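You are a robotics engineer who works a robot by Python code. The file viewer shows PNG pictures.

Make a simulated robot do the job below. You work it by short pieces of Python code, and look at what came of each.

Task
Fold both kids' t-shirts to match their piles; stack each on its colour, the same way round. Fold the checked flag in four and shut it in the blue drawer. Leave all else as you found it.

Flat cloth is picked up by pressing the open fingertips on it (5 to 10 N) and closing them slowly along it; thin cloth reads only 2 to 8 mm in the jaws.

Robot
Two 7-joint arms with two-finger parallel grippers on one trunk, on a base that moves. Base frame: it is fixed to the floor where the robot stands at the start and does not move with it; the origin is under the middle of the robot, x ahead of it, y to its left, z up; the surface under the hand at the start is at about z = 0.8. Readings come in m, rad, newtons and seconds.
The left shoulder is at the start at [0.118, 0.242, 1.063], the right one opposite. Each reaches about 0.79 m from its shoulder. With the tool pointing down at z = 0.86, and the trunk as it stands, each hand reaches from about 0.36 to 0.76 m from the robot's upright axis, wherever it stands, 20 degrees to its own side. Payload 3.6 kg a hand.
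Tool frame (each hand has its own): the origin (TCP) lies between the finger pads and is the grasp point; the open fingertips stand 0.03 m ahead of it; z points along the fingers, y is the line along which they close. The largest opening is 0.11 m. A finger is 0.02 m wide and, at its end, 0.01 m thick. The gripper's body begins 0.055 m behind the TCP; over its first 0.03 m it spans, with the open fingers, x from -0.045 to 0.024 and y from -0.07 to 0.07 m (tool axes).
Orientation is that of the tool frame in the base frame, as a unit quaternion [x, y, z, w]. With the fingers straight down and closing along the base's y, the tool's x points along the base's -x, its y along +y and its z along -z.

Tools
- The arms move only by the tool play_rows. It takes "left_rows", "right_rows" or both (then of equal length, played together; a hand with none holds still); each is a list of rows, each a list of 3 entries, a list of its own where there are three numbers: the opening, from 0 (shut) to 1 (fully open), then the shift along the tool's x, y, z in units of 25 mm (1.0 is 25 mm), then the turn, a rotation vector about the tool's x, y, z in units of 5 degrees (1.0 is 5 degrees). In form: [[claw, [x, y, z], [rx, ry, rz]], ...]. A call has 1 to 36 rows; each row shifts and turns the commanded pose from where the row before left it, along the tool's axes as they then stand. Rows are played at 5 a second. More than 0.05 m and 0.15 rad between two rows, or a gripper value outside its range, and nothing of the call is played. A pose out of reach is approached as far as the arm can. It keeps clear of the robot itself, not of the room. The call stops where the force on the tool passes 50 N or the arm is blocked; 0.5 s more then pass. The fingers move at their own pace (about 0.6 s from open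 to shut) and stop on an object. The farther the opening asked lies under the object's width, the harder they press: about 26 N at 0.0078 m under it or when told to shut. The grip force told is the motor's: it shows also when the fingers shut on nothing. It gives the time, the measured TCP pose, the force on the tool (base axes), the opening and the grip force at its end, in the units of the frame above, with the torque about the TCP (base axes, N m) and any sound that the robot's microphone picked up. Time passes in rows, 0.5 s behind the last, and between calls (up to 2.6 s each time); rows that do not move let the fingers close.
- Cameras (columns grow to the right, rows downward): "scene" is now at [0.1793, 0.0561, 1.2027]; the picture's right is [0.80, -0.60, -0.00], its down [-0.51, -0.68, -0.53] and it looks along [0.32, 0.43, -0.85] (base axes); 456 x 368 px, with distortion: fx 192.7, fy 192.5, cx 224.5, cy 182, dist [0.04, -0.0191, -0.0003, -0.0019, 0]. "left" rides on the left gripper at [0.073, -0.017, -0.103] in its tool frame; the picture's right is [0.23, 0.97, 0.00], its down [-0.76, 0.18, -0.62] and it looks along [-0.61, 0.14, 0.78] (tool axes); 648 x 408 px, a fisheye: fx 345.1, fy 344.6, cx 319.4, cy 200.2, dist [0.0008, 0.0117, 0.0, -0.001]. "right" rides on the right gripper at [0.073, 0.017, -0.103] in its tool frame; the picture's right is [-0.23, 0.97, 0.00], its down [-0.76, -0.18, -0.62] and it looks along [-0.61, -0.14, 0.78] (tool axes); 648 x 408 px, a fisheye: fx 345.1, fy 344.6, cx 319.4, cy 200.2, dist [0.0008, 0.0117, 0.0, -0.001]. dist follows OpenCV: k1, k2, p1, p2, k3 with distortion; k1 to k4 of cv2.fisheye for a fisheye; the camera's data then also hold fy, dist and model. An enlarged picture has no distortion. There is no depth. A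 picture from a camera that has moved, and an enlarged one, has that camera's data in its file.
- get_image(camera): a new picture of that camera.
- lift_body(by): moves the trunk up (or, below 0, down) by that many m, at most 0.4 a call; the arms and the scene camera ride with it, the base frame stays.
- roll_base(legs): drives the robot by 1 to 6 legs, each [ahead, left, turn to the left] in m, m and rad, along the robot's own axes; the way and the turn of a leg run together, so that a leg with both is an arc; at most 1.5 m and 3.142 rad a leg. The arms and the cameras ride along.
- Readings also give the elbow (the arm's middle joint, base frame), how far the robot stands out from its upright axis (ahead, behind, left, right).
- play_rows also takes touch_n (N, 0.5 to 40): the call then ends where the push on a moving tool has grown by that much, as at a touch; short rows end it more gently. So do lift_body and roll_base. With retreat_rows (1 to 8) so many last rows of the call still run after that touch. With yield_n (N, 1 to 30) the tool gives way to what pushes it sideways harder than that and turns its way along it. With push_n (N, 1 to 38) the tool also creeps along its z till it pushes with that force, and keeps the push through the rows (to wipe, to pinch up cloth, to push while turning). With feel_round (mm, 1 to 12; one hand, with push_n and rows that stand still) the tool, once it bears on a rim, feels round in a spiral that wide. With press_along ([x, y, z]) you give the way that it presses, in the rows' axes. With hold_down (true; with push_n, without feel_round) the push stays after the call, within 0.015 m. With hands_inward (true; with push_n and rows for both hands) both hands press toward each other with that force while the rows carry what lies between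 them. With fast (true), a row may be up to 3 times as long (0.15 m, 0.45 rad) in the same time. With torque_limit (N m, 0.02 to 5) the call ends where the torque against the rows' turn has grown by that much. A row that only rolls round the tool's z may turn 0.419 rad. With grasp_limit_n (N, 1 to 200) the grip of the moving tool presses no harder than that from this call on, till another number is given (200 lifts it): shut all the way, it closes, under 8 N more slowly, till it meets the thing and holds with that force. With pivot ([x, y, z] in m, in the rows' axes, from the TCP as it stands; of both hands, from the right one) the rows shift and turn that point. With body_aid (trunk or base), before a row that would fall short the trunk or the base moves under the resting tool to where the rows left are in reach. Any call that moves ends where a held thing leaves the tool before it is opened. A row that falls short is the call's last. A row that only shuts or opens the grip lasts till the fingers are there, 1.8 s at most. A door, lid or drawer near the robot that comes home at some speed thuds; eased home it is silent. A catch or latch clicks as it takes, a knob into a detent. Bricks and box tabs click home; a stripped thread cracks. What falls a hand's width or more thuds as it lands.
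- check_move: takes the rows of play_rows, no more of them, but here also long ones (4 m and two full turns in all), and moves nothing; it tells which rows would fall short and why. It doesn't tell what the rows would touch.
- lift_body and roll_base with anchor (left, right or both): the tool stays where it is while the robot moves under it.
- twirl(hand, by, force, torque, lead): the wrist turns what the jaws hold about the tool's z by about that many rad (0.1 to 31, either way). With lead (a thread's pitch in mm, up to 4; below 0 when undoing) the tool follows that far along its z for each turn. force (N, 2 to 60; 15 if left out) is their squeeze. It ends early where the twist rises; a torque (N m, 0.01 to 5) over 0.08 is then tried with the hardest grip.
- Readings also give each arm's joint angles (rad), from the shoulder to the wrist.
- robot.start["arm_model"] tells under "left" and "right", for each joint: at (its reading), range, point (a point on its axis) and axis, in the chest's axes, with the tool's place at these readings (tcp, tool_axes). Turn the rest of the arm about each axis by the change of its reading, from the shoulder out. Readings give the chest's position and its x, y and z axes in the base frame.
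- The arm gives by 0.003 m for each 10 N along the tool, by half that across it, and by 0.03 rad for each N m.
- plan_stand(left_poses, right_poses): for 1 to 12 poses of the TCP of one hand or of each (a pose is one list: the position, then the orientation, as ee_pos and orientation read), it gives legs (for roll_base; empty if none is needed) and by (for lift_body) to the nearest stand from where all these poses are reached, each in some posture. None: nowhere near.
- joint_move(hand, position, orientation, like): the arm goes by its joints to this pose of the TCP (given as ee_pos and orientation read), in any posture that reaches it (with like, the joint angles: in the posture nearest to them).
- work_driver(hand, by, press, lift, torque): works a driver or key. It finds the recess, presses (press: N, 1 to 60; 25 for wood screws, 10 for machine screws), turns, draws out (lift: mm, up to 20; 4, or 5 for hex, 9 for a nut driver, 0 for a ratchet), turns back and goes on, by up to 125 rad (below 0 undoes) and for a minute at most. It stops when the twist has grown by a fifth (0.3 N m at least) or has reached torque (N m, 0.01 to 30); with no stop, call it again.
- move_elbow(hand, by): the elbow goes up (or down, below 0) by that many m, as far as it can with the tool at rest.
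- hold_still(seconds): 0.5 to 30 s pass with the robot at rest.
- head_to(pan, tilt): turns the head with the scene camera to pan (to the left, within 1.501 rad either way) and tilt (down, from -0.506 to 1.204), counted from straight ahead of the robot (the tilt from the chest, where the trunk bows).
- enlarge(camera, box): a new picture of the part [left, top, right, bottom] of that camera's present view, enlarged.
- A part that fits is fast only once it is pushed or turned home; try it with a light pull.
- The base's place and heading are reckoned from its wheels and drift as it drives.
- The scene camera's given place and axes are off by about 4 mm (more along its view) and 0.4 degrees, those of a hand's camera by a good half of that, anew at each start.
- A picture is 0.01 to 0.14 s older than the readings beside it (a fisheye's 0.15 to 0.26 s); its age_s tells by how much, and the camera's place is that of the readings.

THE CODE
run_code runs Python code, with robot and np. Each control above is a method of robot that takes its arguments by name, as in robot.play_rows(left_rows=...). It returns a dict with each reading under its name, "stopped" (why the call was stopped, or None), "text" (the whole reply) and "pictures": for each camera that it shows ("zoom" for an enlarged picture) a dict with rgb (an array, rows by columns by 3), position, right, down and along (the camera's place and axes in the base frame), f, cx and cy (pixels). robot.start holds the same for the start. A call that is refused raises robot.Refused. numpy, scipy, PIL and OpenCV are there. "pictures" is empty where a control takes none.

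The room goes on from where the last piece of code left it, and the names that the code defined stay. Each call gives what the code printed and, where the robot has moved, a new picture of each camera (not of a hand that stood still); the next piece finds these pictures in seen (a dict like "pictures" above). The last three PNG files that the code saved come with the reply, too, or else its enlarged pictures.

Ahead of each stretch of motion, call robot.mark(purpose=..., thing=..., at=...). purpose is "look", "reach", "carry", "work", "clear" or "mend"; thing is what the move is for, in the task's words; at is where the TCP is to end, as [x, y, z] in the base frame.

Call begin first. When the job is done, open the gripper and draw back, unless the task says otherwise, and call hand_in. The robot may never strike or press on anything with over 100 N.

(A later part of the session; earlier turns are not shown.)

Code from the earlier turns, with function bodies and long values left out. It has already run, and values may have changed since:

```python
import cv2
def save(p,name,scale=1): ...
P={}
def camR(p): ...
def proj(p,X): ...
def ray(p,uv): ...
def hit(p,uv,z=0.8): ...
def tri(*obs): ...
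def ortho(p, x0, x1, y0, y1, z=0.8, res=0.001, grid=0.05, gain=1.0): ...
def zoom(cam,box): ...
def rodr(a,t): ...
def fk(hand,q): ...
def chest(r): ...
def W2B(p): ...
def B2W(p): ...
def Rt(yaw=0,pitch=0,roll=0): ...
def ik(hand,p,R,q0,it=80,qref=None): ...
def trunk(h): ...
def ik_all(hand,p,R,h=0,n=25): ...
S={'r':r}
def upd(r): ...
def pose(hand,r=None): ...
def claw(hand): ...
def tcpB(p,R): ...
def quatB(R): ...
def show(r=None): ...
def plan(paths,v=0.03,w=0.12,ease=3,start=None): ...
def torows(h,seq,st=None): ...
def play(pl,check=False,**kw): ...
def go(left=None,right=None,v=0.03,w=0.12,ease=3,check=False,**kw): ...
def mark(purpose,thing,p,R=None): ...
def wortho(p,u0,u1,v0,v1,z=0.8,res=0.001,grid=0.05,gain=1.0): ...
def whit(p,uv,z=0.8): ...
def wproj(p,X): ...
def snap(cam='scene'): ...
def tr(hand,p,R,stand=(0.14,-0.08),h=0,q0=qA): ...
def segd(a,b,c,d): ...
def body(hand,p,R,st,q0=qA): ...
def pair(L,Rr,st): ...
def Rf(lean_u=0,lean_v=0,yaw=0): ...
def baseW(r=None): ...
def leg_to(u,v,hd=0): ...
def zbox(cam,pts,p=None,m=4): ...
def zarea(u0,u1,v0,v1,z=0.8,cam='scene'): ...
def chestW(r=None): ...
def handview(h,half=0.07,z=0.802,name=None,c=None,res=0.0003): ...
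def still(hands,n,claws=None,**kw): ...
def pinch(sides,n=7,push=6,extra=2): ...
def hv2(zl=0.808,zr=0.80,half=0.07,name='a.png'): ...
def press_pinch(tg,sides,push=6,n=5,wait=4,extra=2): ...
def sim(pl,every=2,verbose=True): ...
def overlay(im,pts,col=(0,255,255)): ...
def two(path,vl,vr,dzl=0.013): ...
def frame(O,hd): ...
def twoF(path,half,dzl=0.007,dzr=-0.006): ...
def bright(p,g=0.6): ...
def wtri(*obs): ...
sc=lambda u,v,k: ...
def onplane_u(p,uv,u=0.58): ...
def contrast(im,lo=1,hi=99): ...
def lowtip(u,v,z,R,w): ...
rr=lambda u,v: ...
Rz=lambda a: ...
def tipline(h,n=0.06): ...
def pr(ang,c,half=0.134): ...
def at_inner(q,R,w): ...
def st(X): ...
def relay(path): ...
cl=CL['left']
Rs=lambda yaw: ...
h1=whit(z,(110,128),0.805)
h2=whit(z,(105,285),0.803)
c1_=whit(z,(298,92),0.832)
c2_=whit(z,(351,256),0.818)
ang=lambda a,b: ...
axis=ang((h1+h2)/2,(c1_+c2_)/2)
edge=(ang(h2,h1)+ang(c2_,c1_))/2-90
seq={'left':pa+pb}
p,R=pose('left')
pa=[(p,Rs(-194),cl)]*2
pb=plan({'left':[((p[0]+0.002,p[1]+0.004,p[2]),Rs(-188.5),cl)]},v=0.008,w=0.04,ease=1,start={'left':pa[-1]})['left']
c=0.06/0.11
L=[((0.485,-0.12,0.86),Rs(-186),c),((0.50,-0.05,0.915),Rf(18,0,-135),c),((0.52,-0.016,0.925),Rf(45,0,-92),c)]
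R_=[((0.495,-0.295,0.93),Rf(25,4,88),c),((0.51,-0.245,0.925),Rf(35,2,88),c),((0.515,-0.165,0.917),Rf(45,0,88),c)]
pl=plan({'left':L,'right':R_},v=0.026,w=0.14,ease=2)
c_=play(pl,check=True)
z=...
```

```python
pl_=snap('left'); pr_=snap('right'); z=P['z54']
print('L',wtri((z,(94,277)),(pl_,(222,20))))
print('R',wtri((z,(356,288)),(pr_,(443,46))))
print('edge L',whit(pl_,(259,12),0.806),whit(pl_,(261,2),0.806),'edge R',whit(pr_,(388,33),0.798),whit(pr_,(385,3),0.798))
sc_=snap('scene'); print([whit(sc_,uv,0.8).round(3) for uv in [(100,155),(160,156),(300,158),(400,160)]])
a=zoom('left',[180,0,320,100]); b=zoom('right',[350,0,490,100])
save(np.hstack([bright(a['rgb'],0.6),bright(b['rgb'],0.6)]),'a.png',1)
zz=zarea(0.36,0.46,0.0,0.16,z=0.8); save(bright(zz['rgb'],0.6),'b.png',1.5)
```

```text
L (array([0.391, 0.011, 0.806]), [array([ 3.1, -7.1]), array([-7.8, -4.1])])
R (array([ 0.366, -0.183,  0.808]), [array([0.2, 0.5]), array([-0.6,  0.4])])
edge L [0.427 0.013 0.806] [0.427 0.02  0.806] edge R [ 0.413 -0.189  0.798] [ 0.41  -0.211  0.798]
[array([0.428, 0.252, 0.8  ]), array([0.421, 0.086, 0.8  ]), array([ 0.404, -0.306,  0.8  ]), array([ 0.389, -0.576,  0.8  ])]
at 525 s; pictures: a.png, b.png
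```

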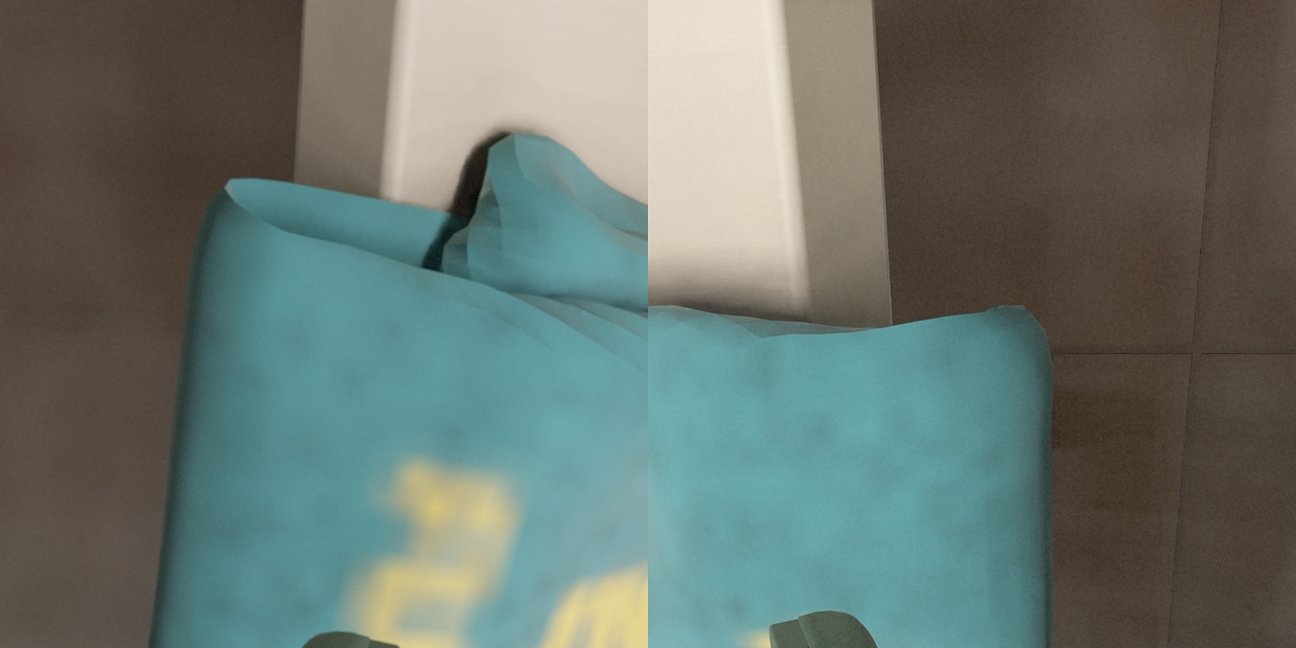

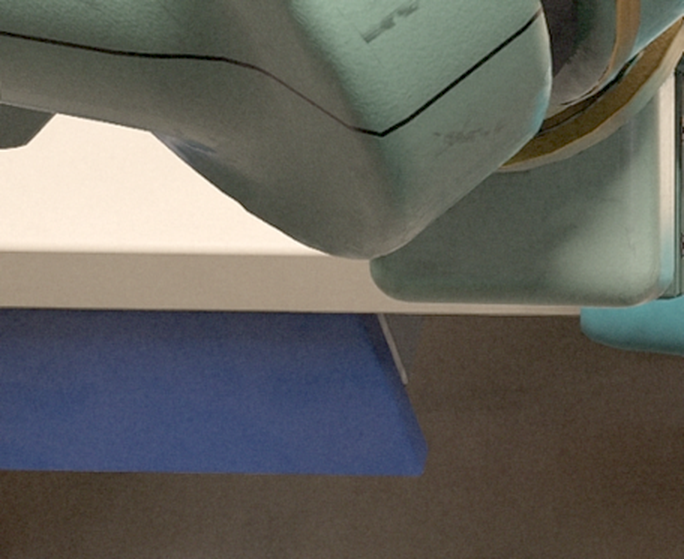

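```python
FP,FR=frame((0,0),-5); c=0.06/0.11
RL=FR(75,0,-90); RR=FR(75,0,90)
L=[((0.36,-0.016,0.87),FR(60,0,-90),c),((0.362,-0.015,0.826),RL,c),((0.39,-0.018,0.817),RL,c),((0.415,-0.02,0.815),RL,c)]
R_=[((0.342,-0.158,0.86),FR(60,0,90),c),((0.342,-0.155,0.815),RR,c),((0.372,-0.158,0.806),RR,c),((0.398,-0.16,0.804),RR,c)]
pl=plan({'left':L,'right':R_},v=0.016,w=0.09,ease=2); sim(pl,every=1); c_=play(pl,check=True)
if 'every row' in c_['text']:
    mark('reach','teal t-shirt',R_[-1][0],RR)
    r=play(pl); show()
```

```text
{'e': 0.0, 'cl': 0.041, 'mg': 0.145, 'reach': 0.365} {'left': array([ 1.69,  0.43, -2.07,  2.09,  0.5 , -1.97,  1.07]), 'right': array([ 1.69,  0.28, -2.11,  2.04,  0.79, -2.26,  1.34])} low elbows {'left': array([0.23, 0.27, 0.97]), 'right': array([ 0.22, -0.41,  0.94])}
check 13 rows: every row is in reach
t 528.2 stopped None base [-0.1592, -0.1085, 0.144] chest [-0.059, -0.0946, 1.0627]
  left tip [ 0.415 -0.019  0.816] z [ 0.96 -0.09 -0.26] x [0.09 1.   0.  ] w 0.0588 gf 0.0 F [1.0, 0.0, 0.7] q [ 1.69  0.44 -2.07  2.1   0.5  -1.97  1.06] el [0.24 0.26 1.  ]
  right tip [ 0.398 -0.16   0.805] z [ 0.96 -0.08 -0.26] x [-0.09 -1.    0.  ] w 0.06 gf 0.1 F [-1.2, 0.6, -0.6] q [ 1.69  0.28 -2.11  2.04  0.79 -2.26  1.34] el [ 0.24 -0.4   0.99]
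  >> ["left joints allow a turn about the tool's z of: [4.538, -3.84]", "right joints allow a turn about the tool's z of: [3.491, -4.712]"]
at 528 s; pictures: scene, right, left
```

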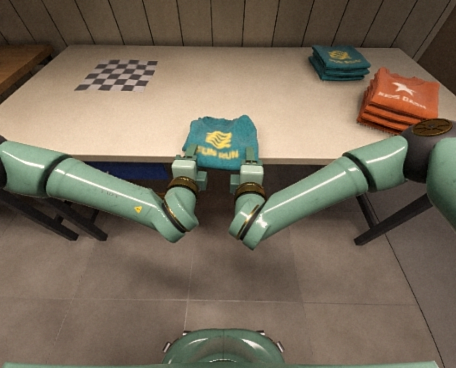

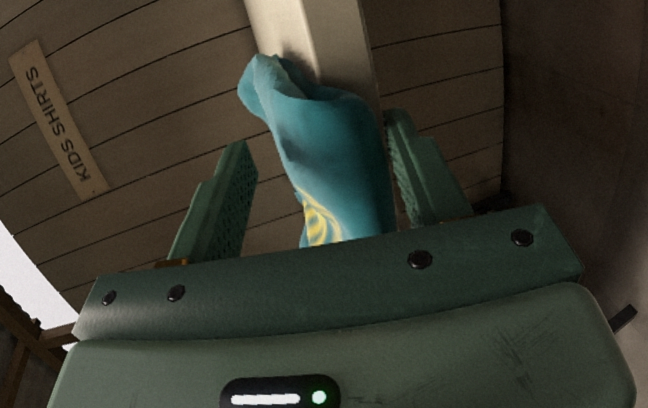

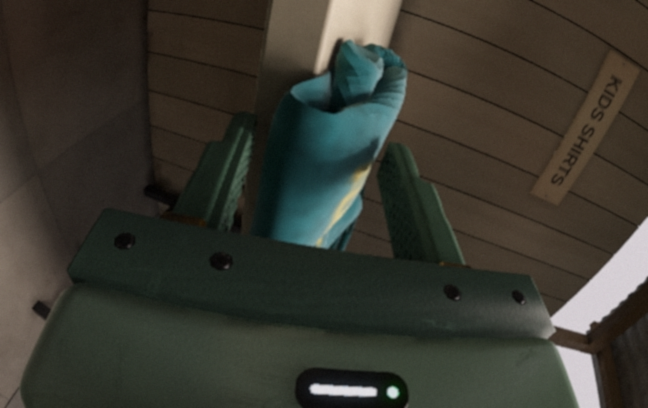

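```python
z=zarea(0.46,1.05,-0.82,-0.44,z=0.86); P['z55']=z
save(bright(z['rgb'],0.7),'a.png',2.5)
save(np.hstack([wortho(z,0.44,1.06,-0.84,-0.42,z=0.855,res=0.0007,gain=1.3),wortho(z,0.44,1.06,-0.84,-0.42,z=0.885,res=0.0007,gain=1.3)]),'b.png')
```

```text
at 528 s; pictures: a.png, b.png
```

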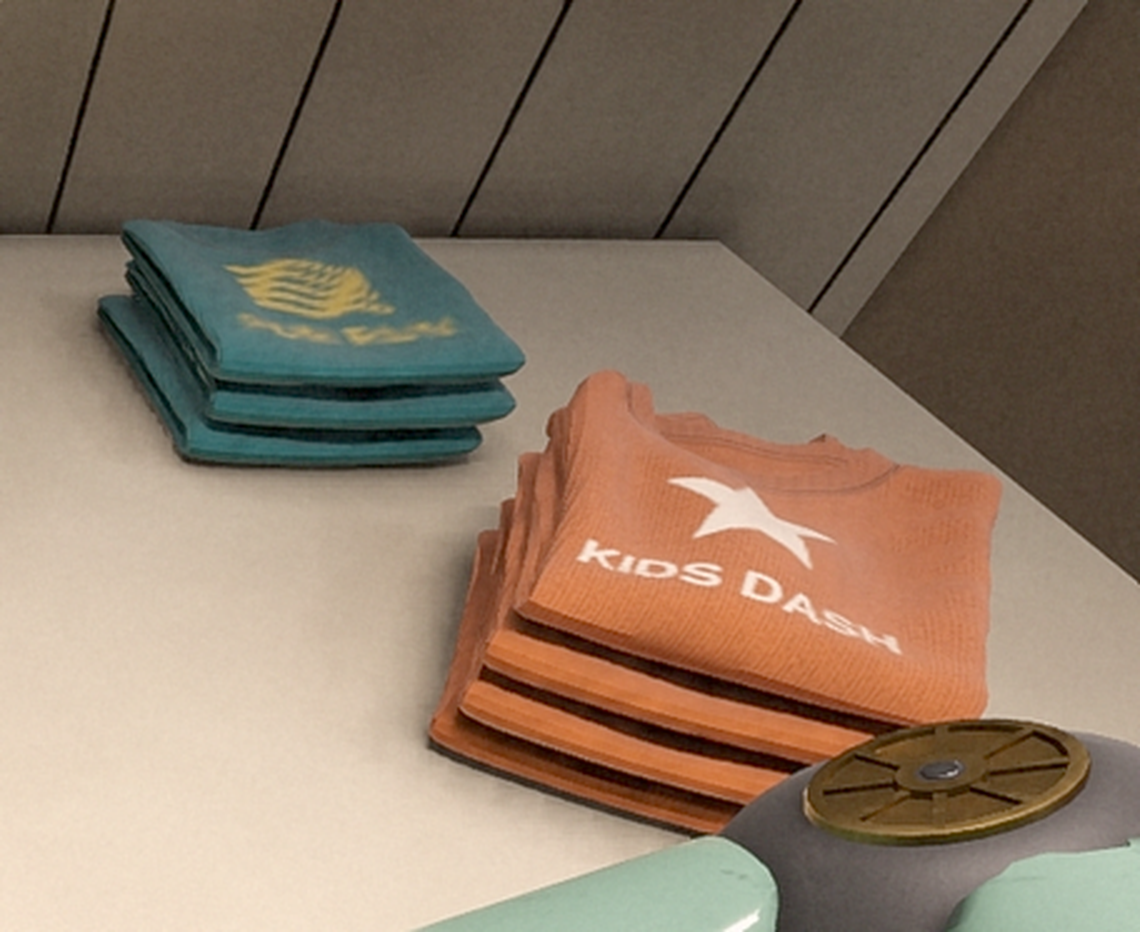

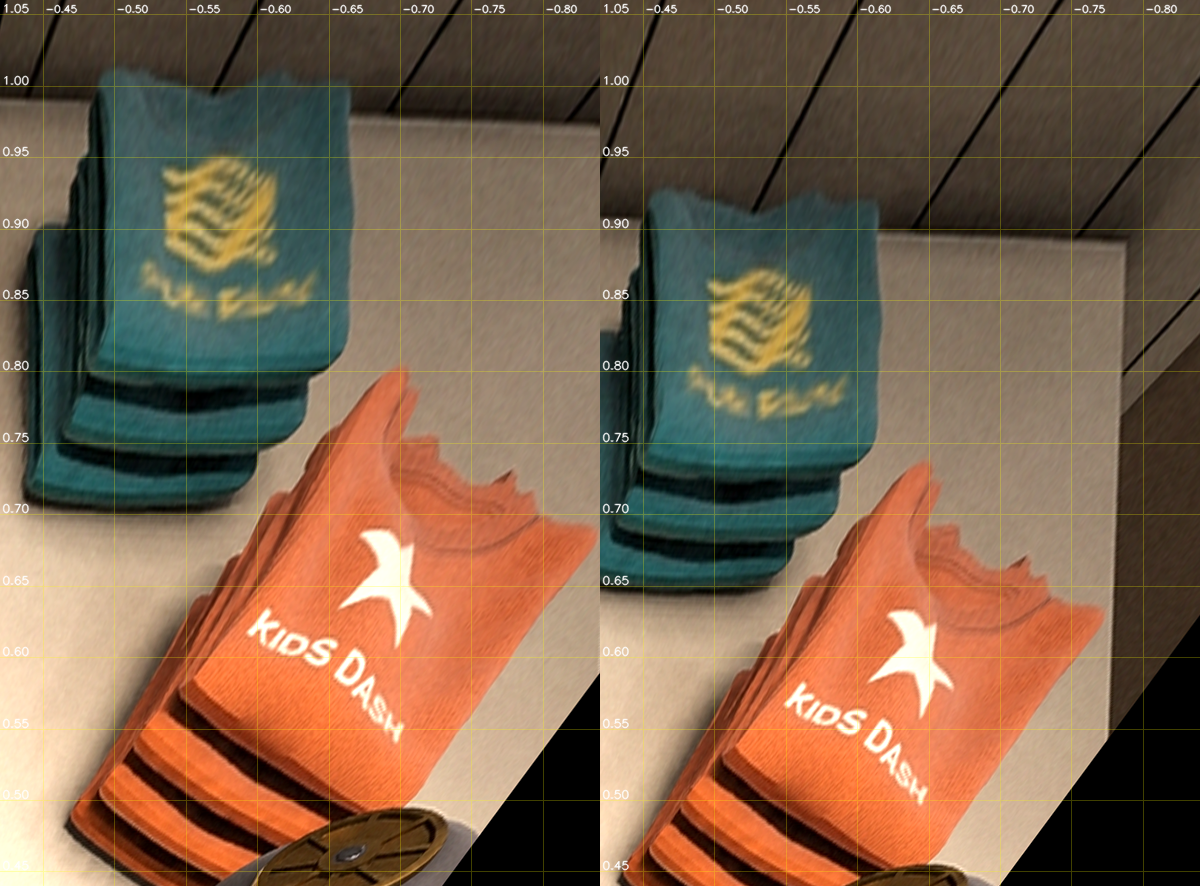

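```python
pL,_=pose('left'); pR,_=pose('right')
cs=[0.4,0.28,0.18,0.1,0,0,0]
cl_={'left':[(pL+[0,0,-0.002],RL,c) for c in cs],'right':[(pR+[0,0,0.0],RR,c) for c in cs]}
FP,FR=frame((0,0),-5)
path=[(0.003,0.035,72),(0.025,0.095,62),(0.07,0.16,52),(0.14,0.21,46),(0.23,0.235,45)]
L=[(pL+FP(s,0,z),FR(t,0,-90),0) for s,z,t in path]; R_=[(pR+FP(s,0,z+0.002),FR(t,0,90),0) for s,z,t in path]
pb=plan({'left':L,'right':R_},v=0.018,w=0.07,ease=3,start={h:cl_[h][-1] for h in cl_})
pl={h:cl_[h]+pb[h] for h in pb}; sim(pl); c_=play(pl,check=True)
if 'every row' in c_['text']:
    mark('carry','teal t-shirt',R_[-1][0],R_[-1][1])
    r=play(pl); show()
    z=zarea(0.55,0.80,-0.26,0.04,z=0.95); P['z56']=z
    save(bright(z['rgb'],0.6),'a.png',2)
```

```text
{'e': 0.0, 'cl': 0.042, 'mg': 0.338, 'reach': 0.588} {'left': array([ 2.12,  0.01, -1.56,  0.64,  1.65, -1.34, -0.56]), 'right': array([ 2.1 ,  0.09, -1.53,  0.82,  1.55, -1.47, -0.3 ])} low elbows {'left': array([0.24, 0.26, 0.99]), 'right': array([ 0.24, -0.39,  0.99])}
check 31 rows: every row is in reach
t 540.0 stopped None base [-0.1592, -0.1085, 0.144] chest [-0.0592, -0.0947, 1.0635]
  left tip [ 0.644 -0.039  1.05 ] z [ 0.71 -0.07 -0.71] x [ 0.09  1.   -0.01] w 0.0081 gf 17.2 F [0.6, -0.3, 0.1] q [ 2.09  0.02 -1.49  0.65  1.59 -1.36 -0.55] el [0.25 0.13 1.14]
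  right tip [ 0.627 -0.181  1.041] z [ 0.7  -0.06 -0.71] x [-0.09 -1.   -0.  ] w 0.0081 gf 16.5 F [-0.1, 0.0, -1.0] q [ 2.07  0.09 -1.46  0.83  1.5  -1.5  -0.29] el [ 0.24 -0.33  1.13]
  >> ["left joints allow a turn about the tool's z of: [2.443, -3.491]", "right joints allow a turn about the tool's z of: [3.316, -2.618]"]
at 541 s; pictures: scene, right, left, a.png
```

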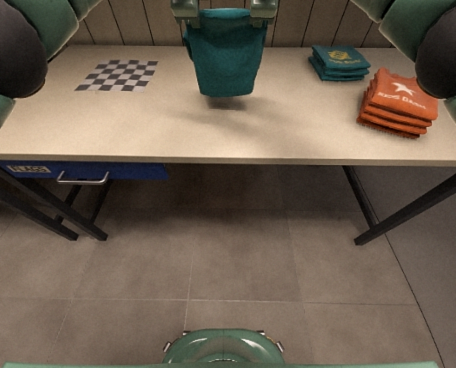

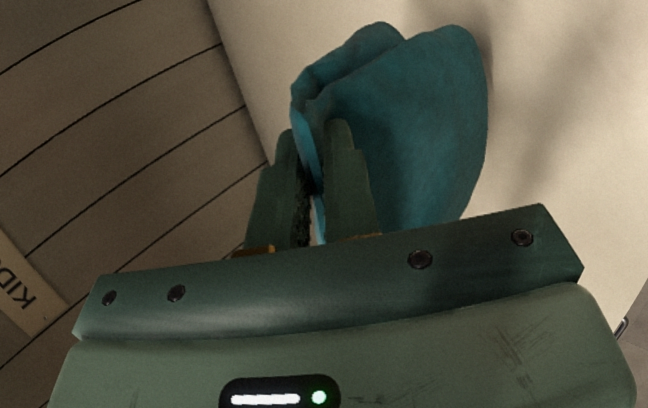

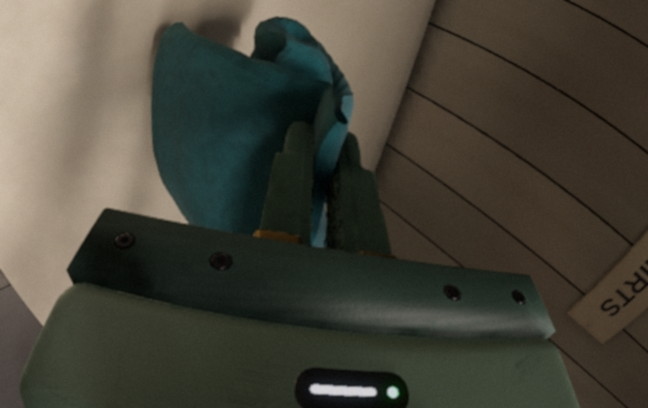

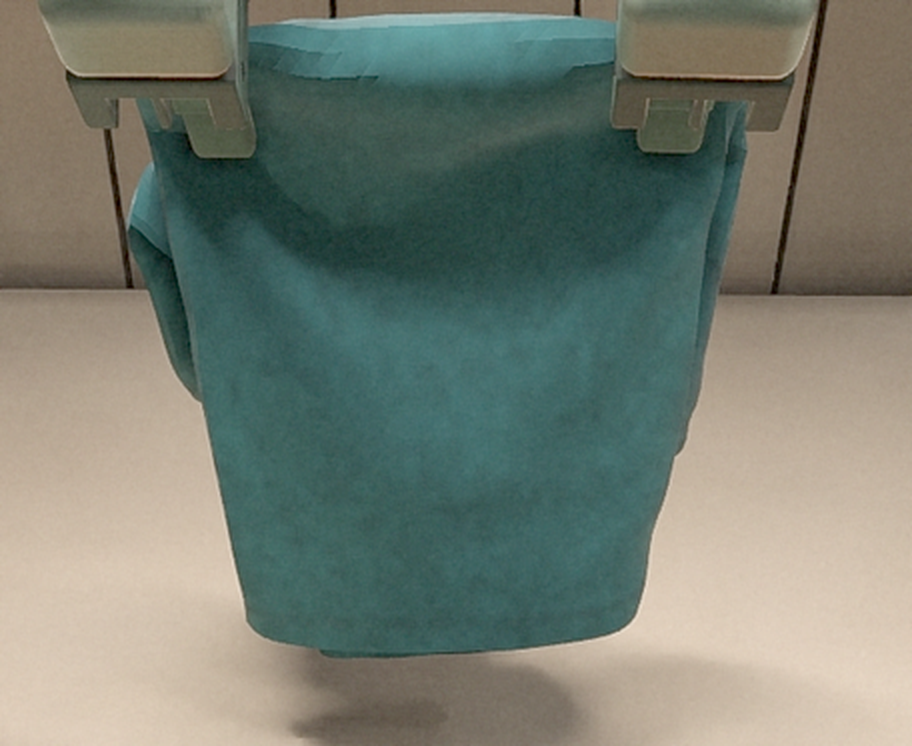

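```python
pl_=snap('left'); pr_=snap('right'); sc_=snap('scene')
print('hem L',wtri((z,(125,312)),(pl_,(178,24))));print('hem R',wtri((z,(317,311)),(pr_,(455,25))))
print('feet',whit(sc_,(356,245),0).round(3),whit(sc_,(105,240),0).round(3),whit(sc_,(75,240),0).round(3))
print({k:v for k,v in S['r'].items() if 'stand' in k or 'ahead' in k})
zz=zoom('scene',[320,150,456,260]); save(bright(zz['rgb'],0.5),'a.png',2)
save(bright(P['z_pile2']['rgb'],0.7),'b.png',1) if False else None
```

```text
hem L (array([ 0.664, -0.027,  0.85 ]), [array([ 7.1, -4.5]), array([-3.7, -7.6])])
hem R (array([ 0.648, -0.192,  0.854]), [array([-0.6, -0.3]), array([ 0.2, -0.6])])
feet [ 0.403 -0.905  0.   ] [0.473 0.646 0.   ] [0.479 0.829 0.   ]
{'stands out': [0.83, 0.3, 0.3, 0.31]}
at 541 s; pictures: a.png
```

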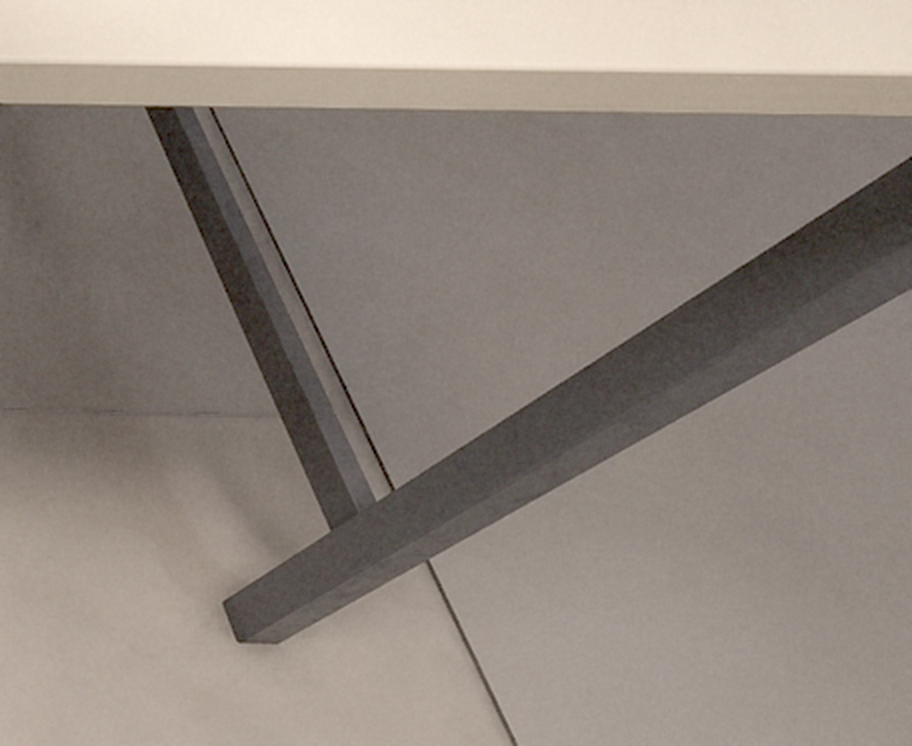

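```python
ims=[]
for k in ['s0','s1','s2','s3','s7','s9','s11','s12']:
    p=P[k]; im=bright(p['rgb'],0.6).copy()
    for (u,v) in [(-0.475,-0.39),(-0.3,-0.6),(-0.155,-0.83),(0.145,-0.83),(0.445,-0.83)]:
        try:
            q=np.array(wproj(p,(u,v,0))).ravel()
            if 0<=q[0]<456 and 0<=q[1]<368: cv2.circle(im,(int(q[0]),int(q[1])),4,(255,0,0),-1)
        except Exception as e: pass
    ims.append(im[:368,:456])
save(np.vstack([np.hstack(ims[:4]),np.hstack(ims[4:])]),'a.png',0.9)
```

```text
at 541 s; pictures: a.png
```

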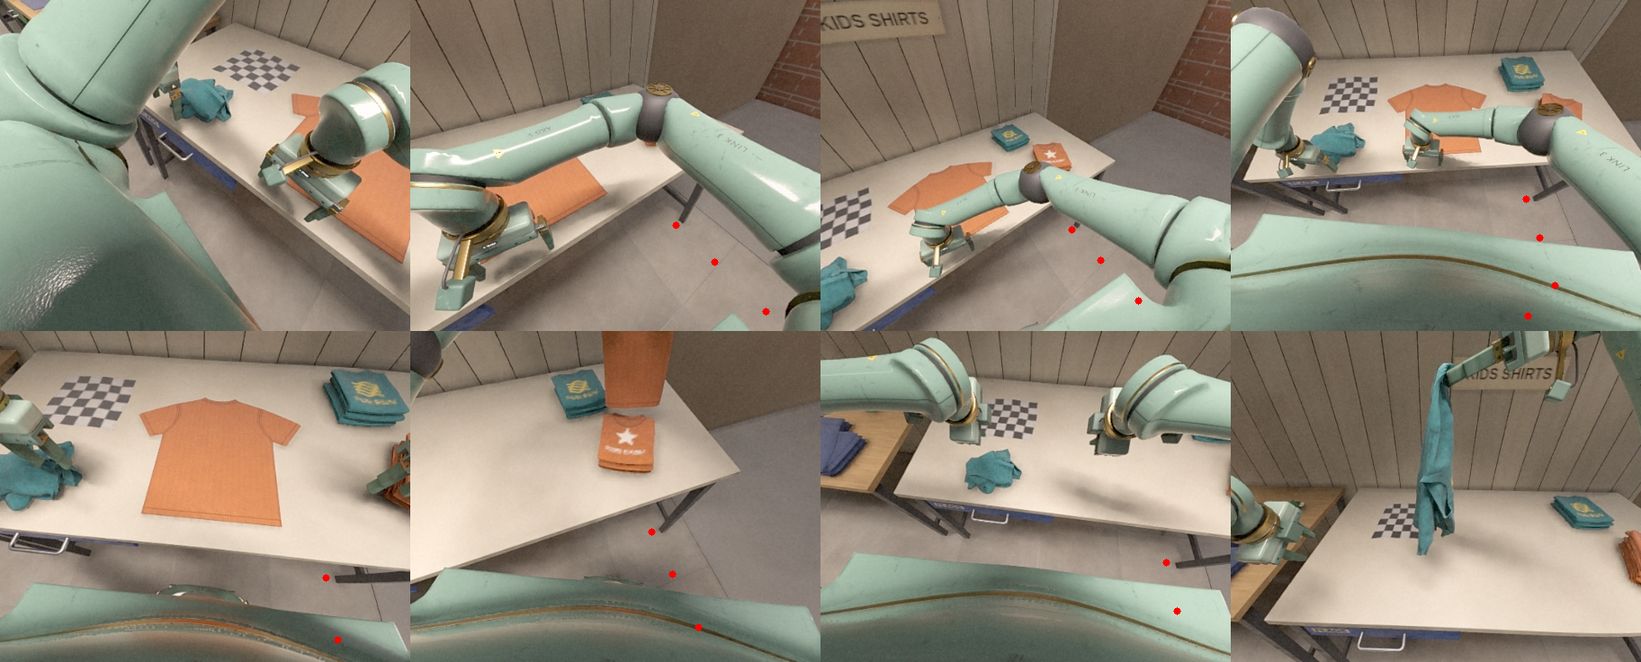

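```python
mark('carry','teal t-shirt',(0.94,-0.62,1.09),pose('right')[1])
r=upd(robot.lift_body(by=0.055)); show()
leg=leg_to(0.135,-0.515,-2.0); print(leg)
r=upd(robot.roll_base(legs=[leg])); show(); print(baseW())
z=zarea(0.66,1.05,-0.72,-0.44,z=0.87); P['z57']=z
save(bright(z['rgb'],0.6),'a.png',2)
save(wortho(z,0.66,1.06,-0.76,-0.40,z=0.855,res=0.0005,gain=1.3),'b.png')
```

```text
t 542.0 stopped None base [-0.1593, -0.1085, 0.144] chest [-0.0736, -0.0967, 1.0993]
  left tip [ 0.645 -0.038  1.084] z [ 0.7  -0.06 -0.71] x [ 0.09  1.   -0.  ] w 0.0081 gf 17.3 F [0.5, 0.4, 0.3] q [ 2.05 -0.12 -1.48  0.35  1.63 -1.29 -0.75] el [0.23 0.09 1.17]
  right tip [ 0.628 -0.18   1.075] z [ 0.7  -0.06 -0.71] x [-0.09 -1.   -0.  ] w 0.0081 gf 16.3 F [0.5, 0.1, -0.8] q [ 2.03  0.01 -1.49  0.65  1.53 -1.42 -0.4 ] el [ 0.23 -0.31  1.17]
  >> ['left hand out of reach, approached as far as the arm can: row 1']
[0.3227, -0.4253, -0.0114]
t 548.9 stopped None base [0.2139, -0.4874, 0.117] chest [0.302, -0.477, 1.0993]
  left tip [ 0.953 -0.496  1.085] z [ 0.7  -0.08 -0.7 ] x [ 0.11  0.99 -0.  ] w 0.0081 gf 17.7 F [1.1, -0.2, 0.3] q [ 2.05 -0.12 -1.48  0.35  1.63 -1.29 -0.74] el [ 0.54 -0.36  1.17]
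  right tip [ 0.932 -0.637  1.077] z [ 0.7  -0.08 -0.71] x [-0.12 -0.99 -0.  ] w 0.0081 gf 16.4 F [-0.3, -0.4, -1.0] q [ 2.03  0.02 -1.49  0.65  1.53 -1.42 -0.4 ] el [ 0.53 -0.75  1.17]
[ 0.13  -0.516 -2.896]
at 550 s; pictures: scene, right, left, a.png, b.png
```

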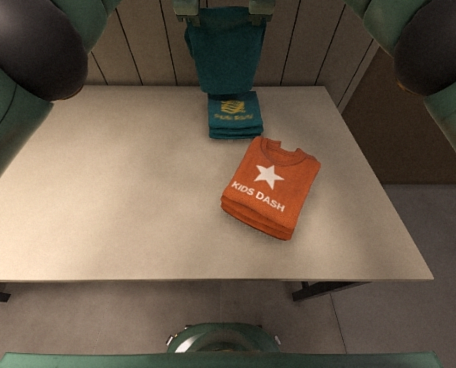

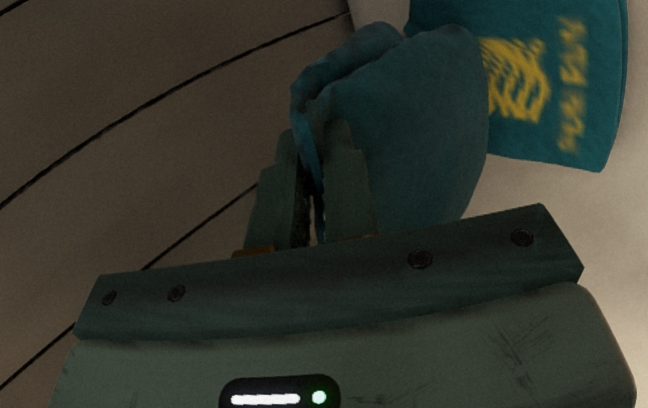

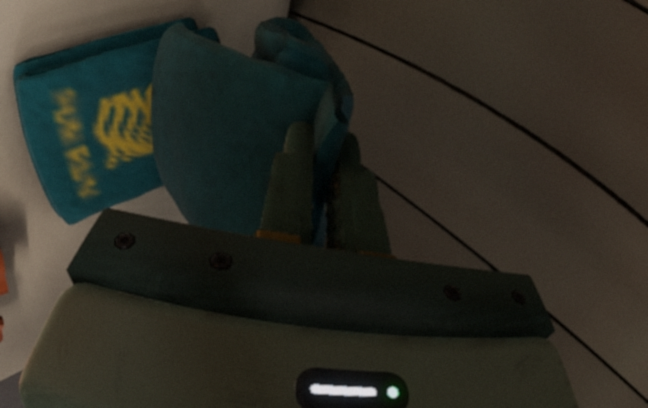

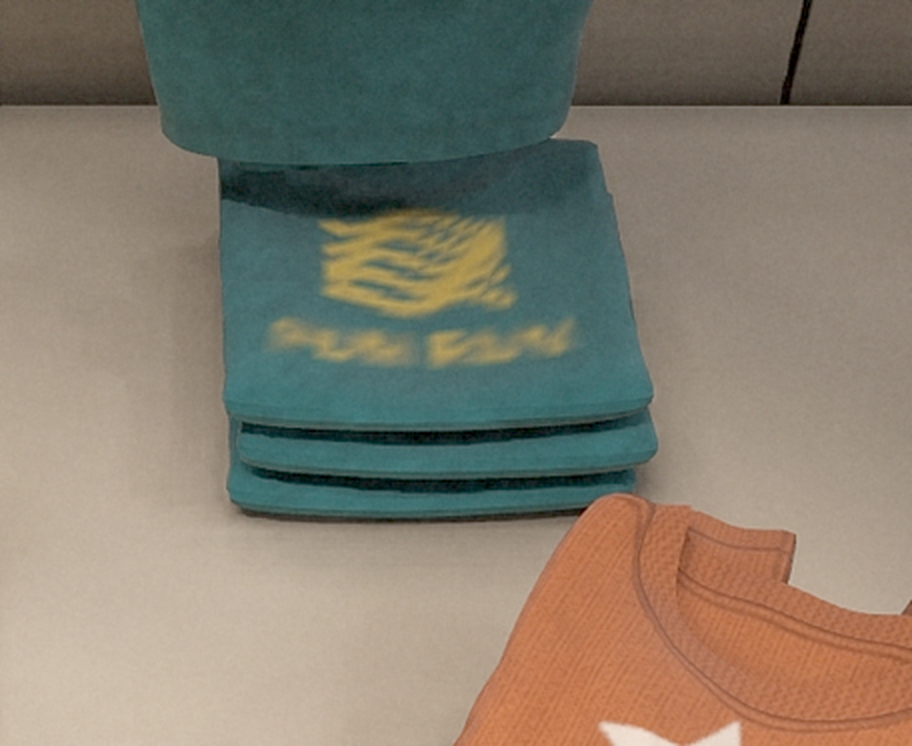

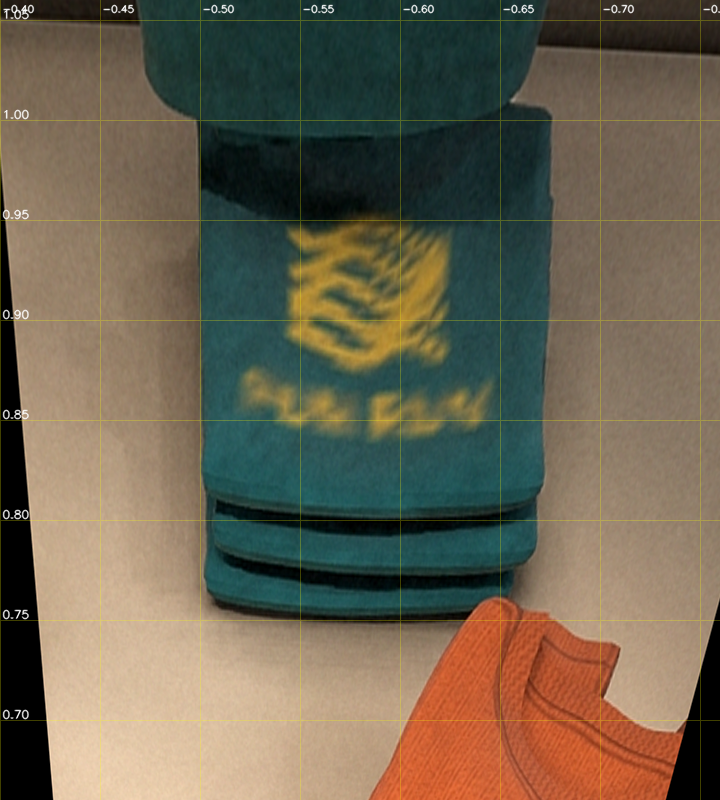

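```python
pl_=snap('left'); pr_=snap('right'); z=P['z57']
print('NL',wtri((z,(113,202)),(pr_,(602,171))))
print('NR',wtri((z,(326,198)),(pl_,(69,224))))
print('NL l',whit(pl_,(14,72),0.853),'NR l',whit(pl_,(69,224),0.853),'NL r',whit(pr_,(602,171),0.848))
print('orange tip',[whit(z,(308,247),zz).round(3) for zz in (0.88,0.89,0.90)], wtri((z,(308,247)),(P['z55'],(242,149))))
FP,FR=frame((0.813,-0.592),-0.7)
def twoP(path): return {'left':[(FP(s+0.007,0.0705,z+0.005),FR(t,0,-90),0) for s,z,t in path],'right':[(FP(s,-0.0705,z-0.004),FR(t,0,90),0) for s,z,t in path]}
path=[(0.20,1.075,60),(0.203,1.045,59),(0.162,1.022,56),(0.11,0.975,51),(0.066,0.932,46),(0.034,0.899,41)]
pl=plan(twoP(path),v=0.014,w=0.07,ease=3); sim(pl,every=1); c_=play(pl,check=True)
p,R,_=pl['right'][-1]
print('body corner',p-0.085*R[:,2]-0.07*R[:,1]*np.sign(R[2,1]),'cam',p-0.133*R[:,2]+0.073*R[:,0])
```

```text
NL (array([ 0.83 , -0.503,  0.847]), [array([1.9, 1.4]), array([-1. ,  1.7])])
NR (array([ 0.829, -0.678,  0.851]), [array([ 5.3, -4.8]), array([-3. , -3.9])])
NL l [ 0.832 -0.503  0.853] NR l [ 0.83  -0.683  0.853] NL r [ 0.829 -0.506  0.848]
orange tip [array([ 0.733, -0.64 ,  0.88 ]), array([ 0.721, -0.637,  0.89 ]), array([ 0.71 , -0.634,  0.9  ])] (array([ 0.723, -0.637,  0.889]), [array([-0.5, -0.8]), array([0.3, 0.5])])
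{'e': 0.041, 'cl': 0.041, 'mg': 0.02, 'reach': 0.603} {'left': array([ 2.03,  0.11, -2.02,  1.25,  1.5 , -1.18,  0.16]), 'right': array([ 2.03,  0.37, -2.03,  1.44,  1.39, -1.07,  0.03])} low elbows {'left': array([ 0.54, -0.4 ,  1.12]), 'right': array([ 0.53, -0.69,  1.12])}
check 28 rows: left hand would fall short: row 2, 3, 4, 5, 6 (row 2: the arm is stretched; short by 0.009 m and 0.017 rad; another posture of the arm reaches the last pose; with body_aid the robot looks for a place from which the rows are in reach)
right hand would fall short: row 4, 5 (row 4: the arm is stretched; short by 0.007 m and 0.017 rad; another posture of the arm reaches the last pose; with body_aid the robot looks for a place from which the rows are in reach)
body corner [ 0.738 -0.662  0.913] cam [ 0.758 -0.735  0.995]
at 553 s; pictures: scene
```

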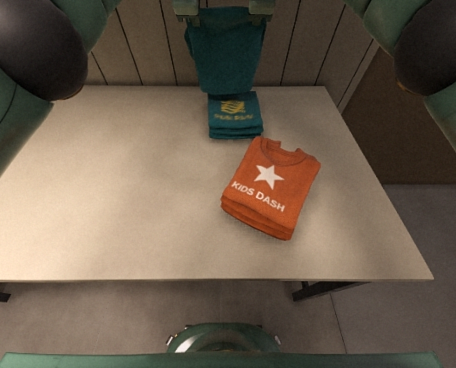

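```python
print([whit(snap('scene'),uv,0.8).round(3) for uv in [(100,279),(228,279),(400,278)]])
FP,FR=frame((0.82,-0.595),-0.7)
for s0,t0 in [(0.17,70),(0.18,70),(0.17,76),(0.185,76)]:
    path=[(s0,1.065,t0),(s0,1.035,t0),(s0-0.03,1.008,t0-7),(0.102,0.968,55),(0.064,0.93,47),(0.034,0.899,41)]
    pl=plan(twoP(path),v=0.014,w=0.07,ease=3); print(s0,t0,end=' '); w=sim(pl,every=1,verbose=False); print(w)
c_=play(pl,check=True)
```

```text
[array([ 0.411, -0.277,  0.8  ]), array([ 0.395, -0.537,  0.8  ]), array([ 0.381, -0.888,  0.8  ])]
0.17 70 {'e': np.float64(0.06634718911869078), 'cl': np.float64(0.024918973303269434), 'mg': np.float64(0.020000000000000004), 'reach': np.float64(0.6029313770889965)}
0.18 70 {'e': np.float64(0.00914561038599905), 'cl': np.float64(0.04145892794049344), 'mg': np.float64(0.12559572985855455), 'reach': np.float64(0.6029322204815907)}
0.17 76 {'e': np.float64(0.00019318485903531017), 'cl': np.float64(0.041460241764249645), 'mg': np.float64(0.27722128863166984), 'reach': np.float64(0.6010535839117436)}
0.185 76 {'e': np.float64(0.06634718911869077), 'cl': np.float64(0.025103242408188536), 'mg': np.float64(0.020000000000000004), 'reach': np.float64(0.6029311932879791)}
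check 28 rows: left hand would fall short: row 4, 8, 9, 10, 11, 13, 14, 15, 16, 17, 18, 19, 20, 21, 22, 23, 24, 25, 26 (row 4: the arm is stretched; short by 0.014 m and 0.07 rad; another posture of the arm reaches the last pose; with body_aid the robot looks for a place from which the rows are in reach)
at 553 s; pictures: scene
```

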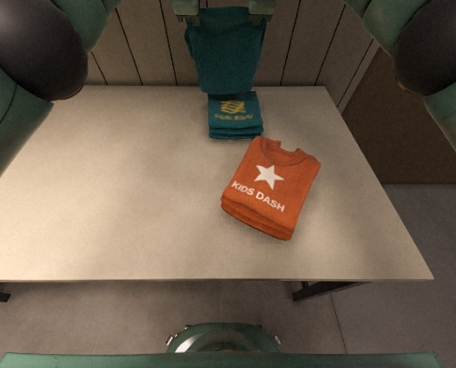

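```python
mark('carry','teal t-shirt',(0.96,-0.665,1.077),pose('right')[1])
r=upd(robot.roll_base(legs=[leg_to(0.152,-0.548,-1.5)])); show(); print(baseW())
pl_=snap('left'); pr_=snap('right')
z=zarea(0.66,1.05,-0.72,-0.44,z=0.87); P['z58']=z
save(wortho(z,0.66,1.06,-0.76,-0.40,z=0.855,res=0.0005,gain=1.3),'b.png')
path=[(0.15,1.078,58),(0.18,1.07,70),(0.18,1.04,70),(0.148,1.012,63),(0.102,0.97,55),(0.064,0.931,47),(0.034,0.899,41)]
pl=plan(twoP(path),v=0.014,w=0.07,ease=3); sim(pl,every=1); c_=play(pl,check=True)
```

```text
t 553.8 stopped None base [0.2471, -0.5113, 0.143] chest [0.3285, -0.5025, 1.0995]
  left tip [ 0.974 -0.508  1.086] z [ 0.71 -0.06 -0.71] x [ 0.09  1.   -0.  ] w 0.0081 gf 16.7 F [0.3, -0.2, 0.1] q [ 2.05 -0.12 -1.48  0.35  1.63 -1.29 -0.74] el [ 0.56 -0.38  1.17]
  right tip [ 0.957 -0.649  1.078] z [ 0.71 -0.06 -0.71] x [-0.09 -1.   -0.  ] w 0.0081 gf 16.5 F [-0.1, -0.3, -0.7] q [ 2.03  0.02 -1.49  0.65  1.53 -1.42 -0.4 ] el [ 0.56 -0.78  1.17]
[ 0.158 -0.545 -1.407]
{'e': 0.0, 'cl': 0.041, 'mg': 0.296, 'reach': 0.6} {'left': array([ 1.91,  0.23, -1.8 ,  1.38,  1.38, -1.36,  0.18]), 'right': array([ 1.82,  0.42, -1.69,  1.52,  1.29, -1.38,  0.09])} low elbows {'left': array([ 0.58, -0.28,  1.12]), 'right': array([ 0.55, -0.9 ,  1.09])}
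check 27 rows: every row is in reach
at 556 s; pictures: scene, right, left, b.png
```

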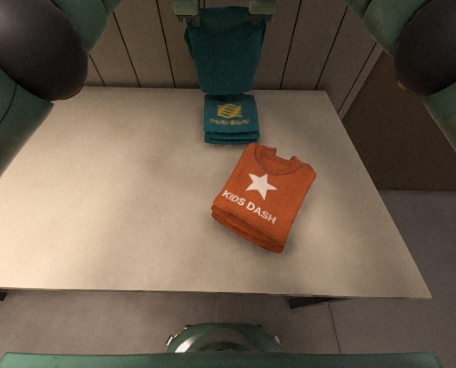

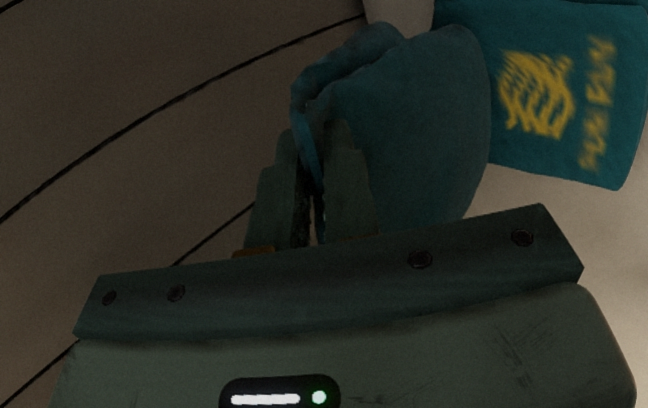

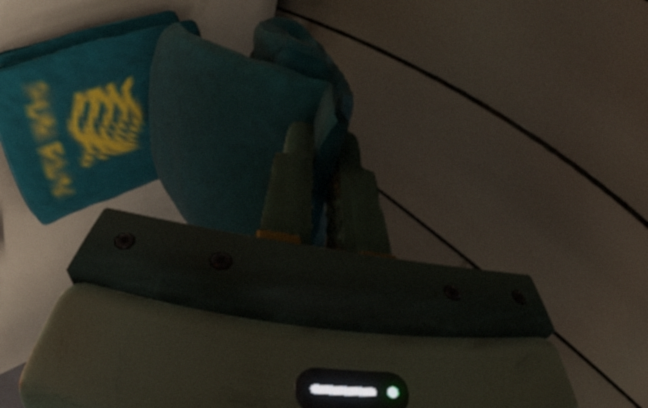

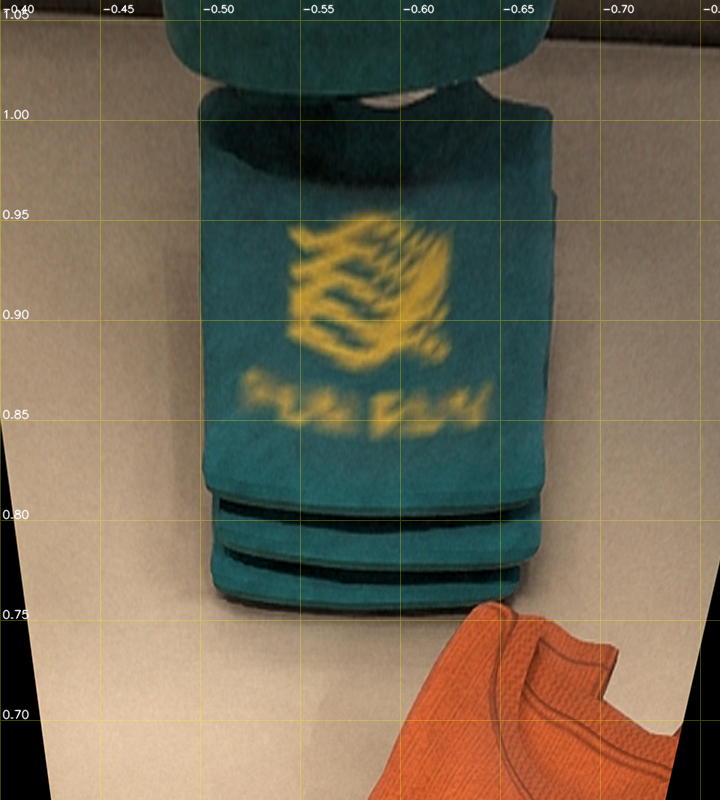

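```python
pl=plan(twoP([(0.16,1.078,58),(0.19,1.068,70),(0.19,1.04,70)]),v=0.014,w=0.07,ease=2); sim(pl,every=1); c_=play(pl,check=True)
if 'every row' in c_['text']:
    mark('carry','teal t-shirt',pl['right'][-1][0],pl['right'][-1][1])
    r=play(pl); show()
    z=zarea(0.78,1.08,-0.72,-0.46,z=0.9); P['z59']=z
    save(bright(z['rgb'],0.5),'a.png',2)
    save(np.hstack([bright(snap('left')['rgb'],0.5),bright(snap('right')['rgb'],0.5)]),'b.png')
```

```text
{'e': 0.0, 'cl': 0.041, 'mg': 0.3, 'reach': 0.6} {'left': array([ 1.94, -0.05, -1.82,  0.65,  0.97, -0.85, -0.1 ]), 'right': array([ 1.88,  0.18, -1.66,  0.91,  0.83, -0.9 , -0.12])} low elbows {'left': array([ 0.57, -0.36,  1.13]), 'right': array([ 0.56, -0.83,  1.11])}
check 11 rows: every row is in reach
t 558.5 stopped None base [0.2471, -0.5113, 0.143] chest [0.3288, -0.5027, 1.0995]
  left tip [ 1.018 -0.527  1.045] z [ 0.94 -0.02 -0.35] x [ 0.02  1.   -0.  ] w 0.0081 gf 17.5 F [0.8, -0.1, 0.3] q [ 1.92 -0.04 -1.77  0.66  0.95 -0.87 -0.12] el [ 0.57 -0.36  1.12]
  right tip [ 1.009 -0.668  1.035] z [ 0.94 -0.01 -0.34] x [-0.01 -1.   -0.  ] w 0.0081 gf 16.1 F [-0.9, 0.2, -0.9] q [ 1.86  0.19 -1.63  0.92  0.81 -0.91 -0.13] el [ 0.56 -0.83  1.11]
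  >> ["left joints allow a turn about the tool's z of: [2.967, -3.84]", "right joints allow a turn about the tool's z of: [4.189, -3.316]"]
at 561 s; pictures: scene, right, left, a.png, b.png
```

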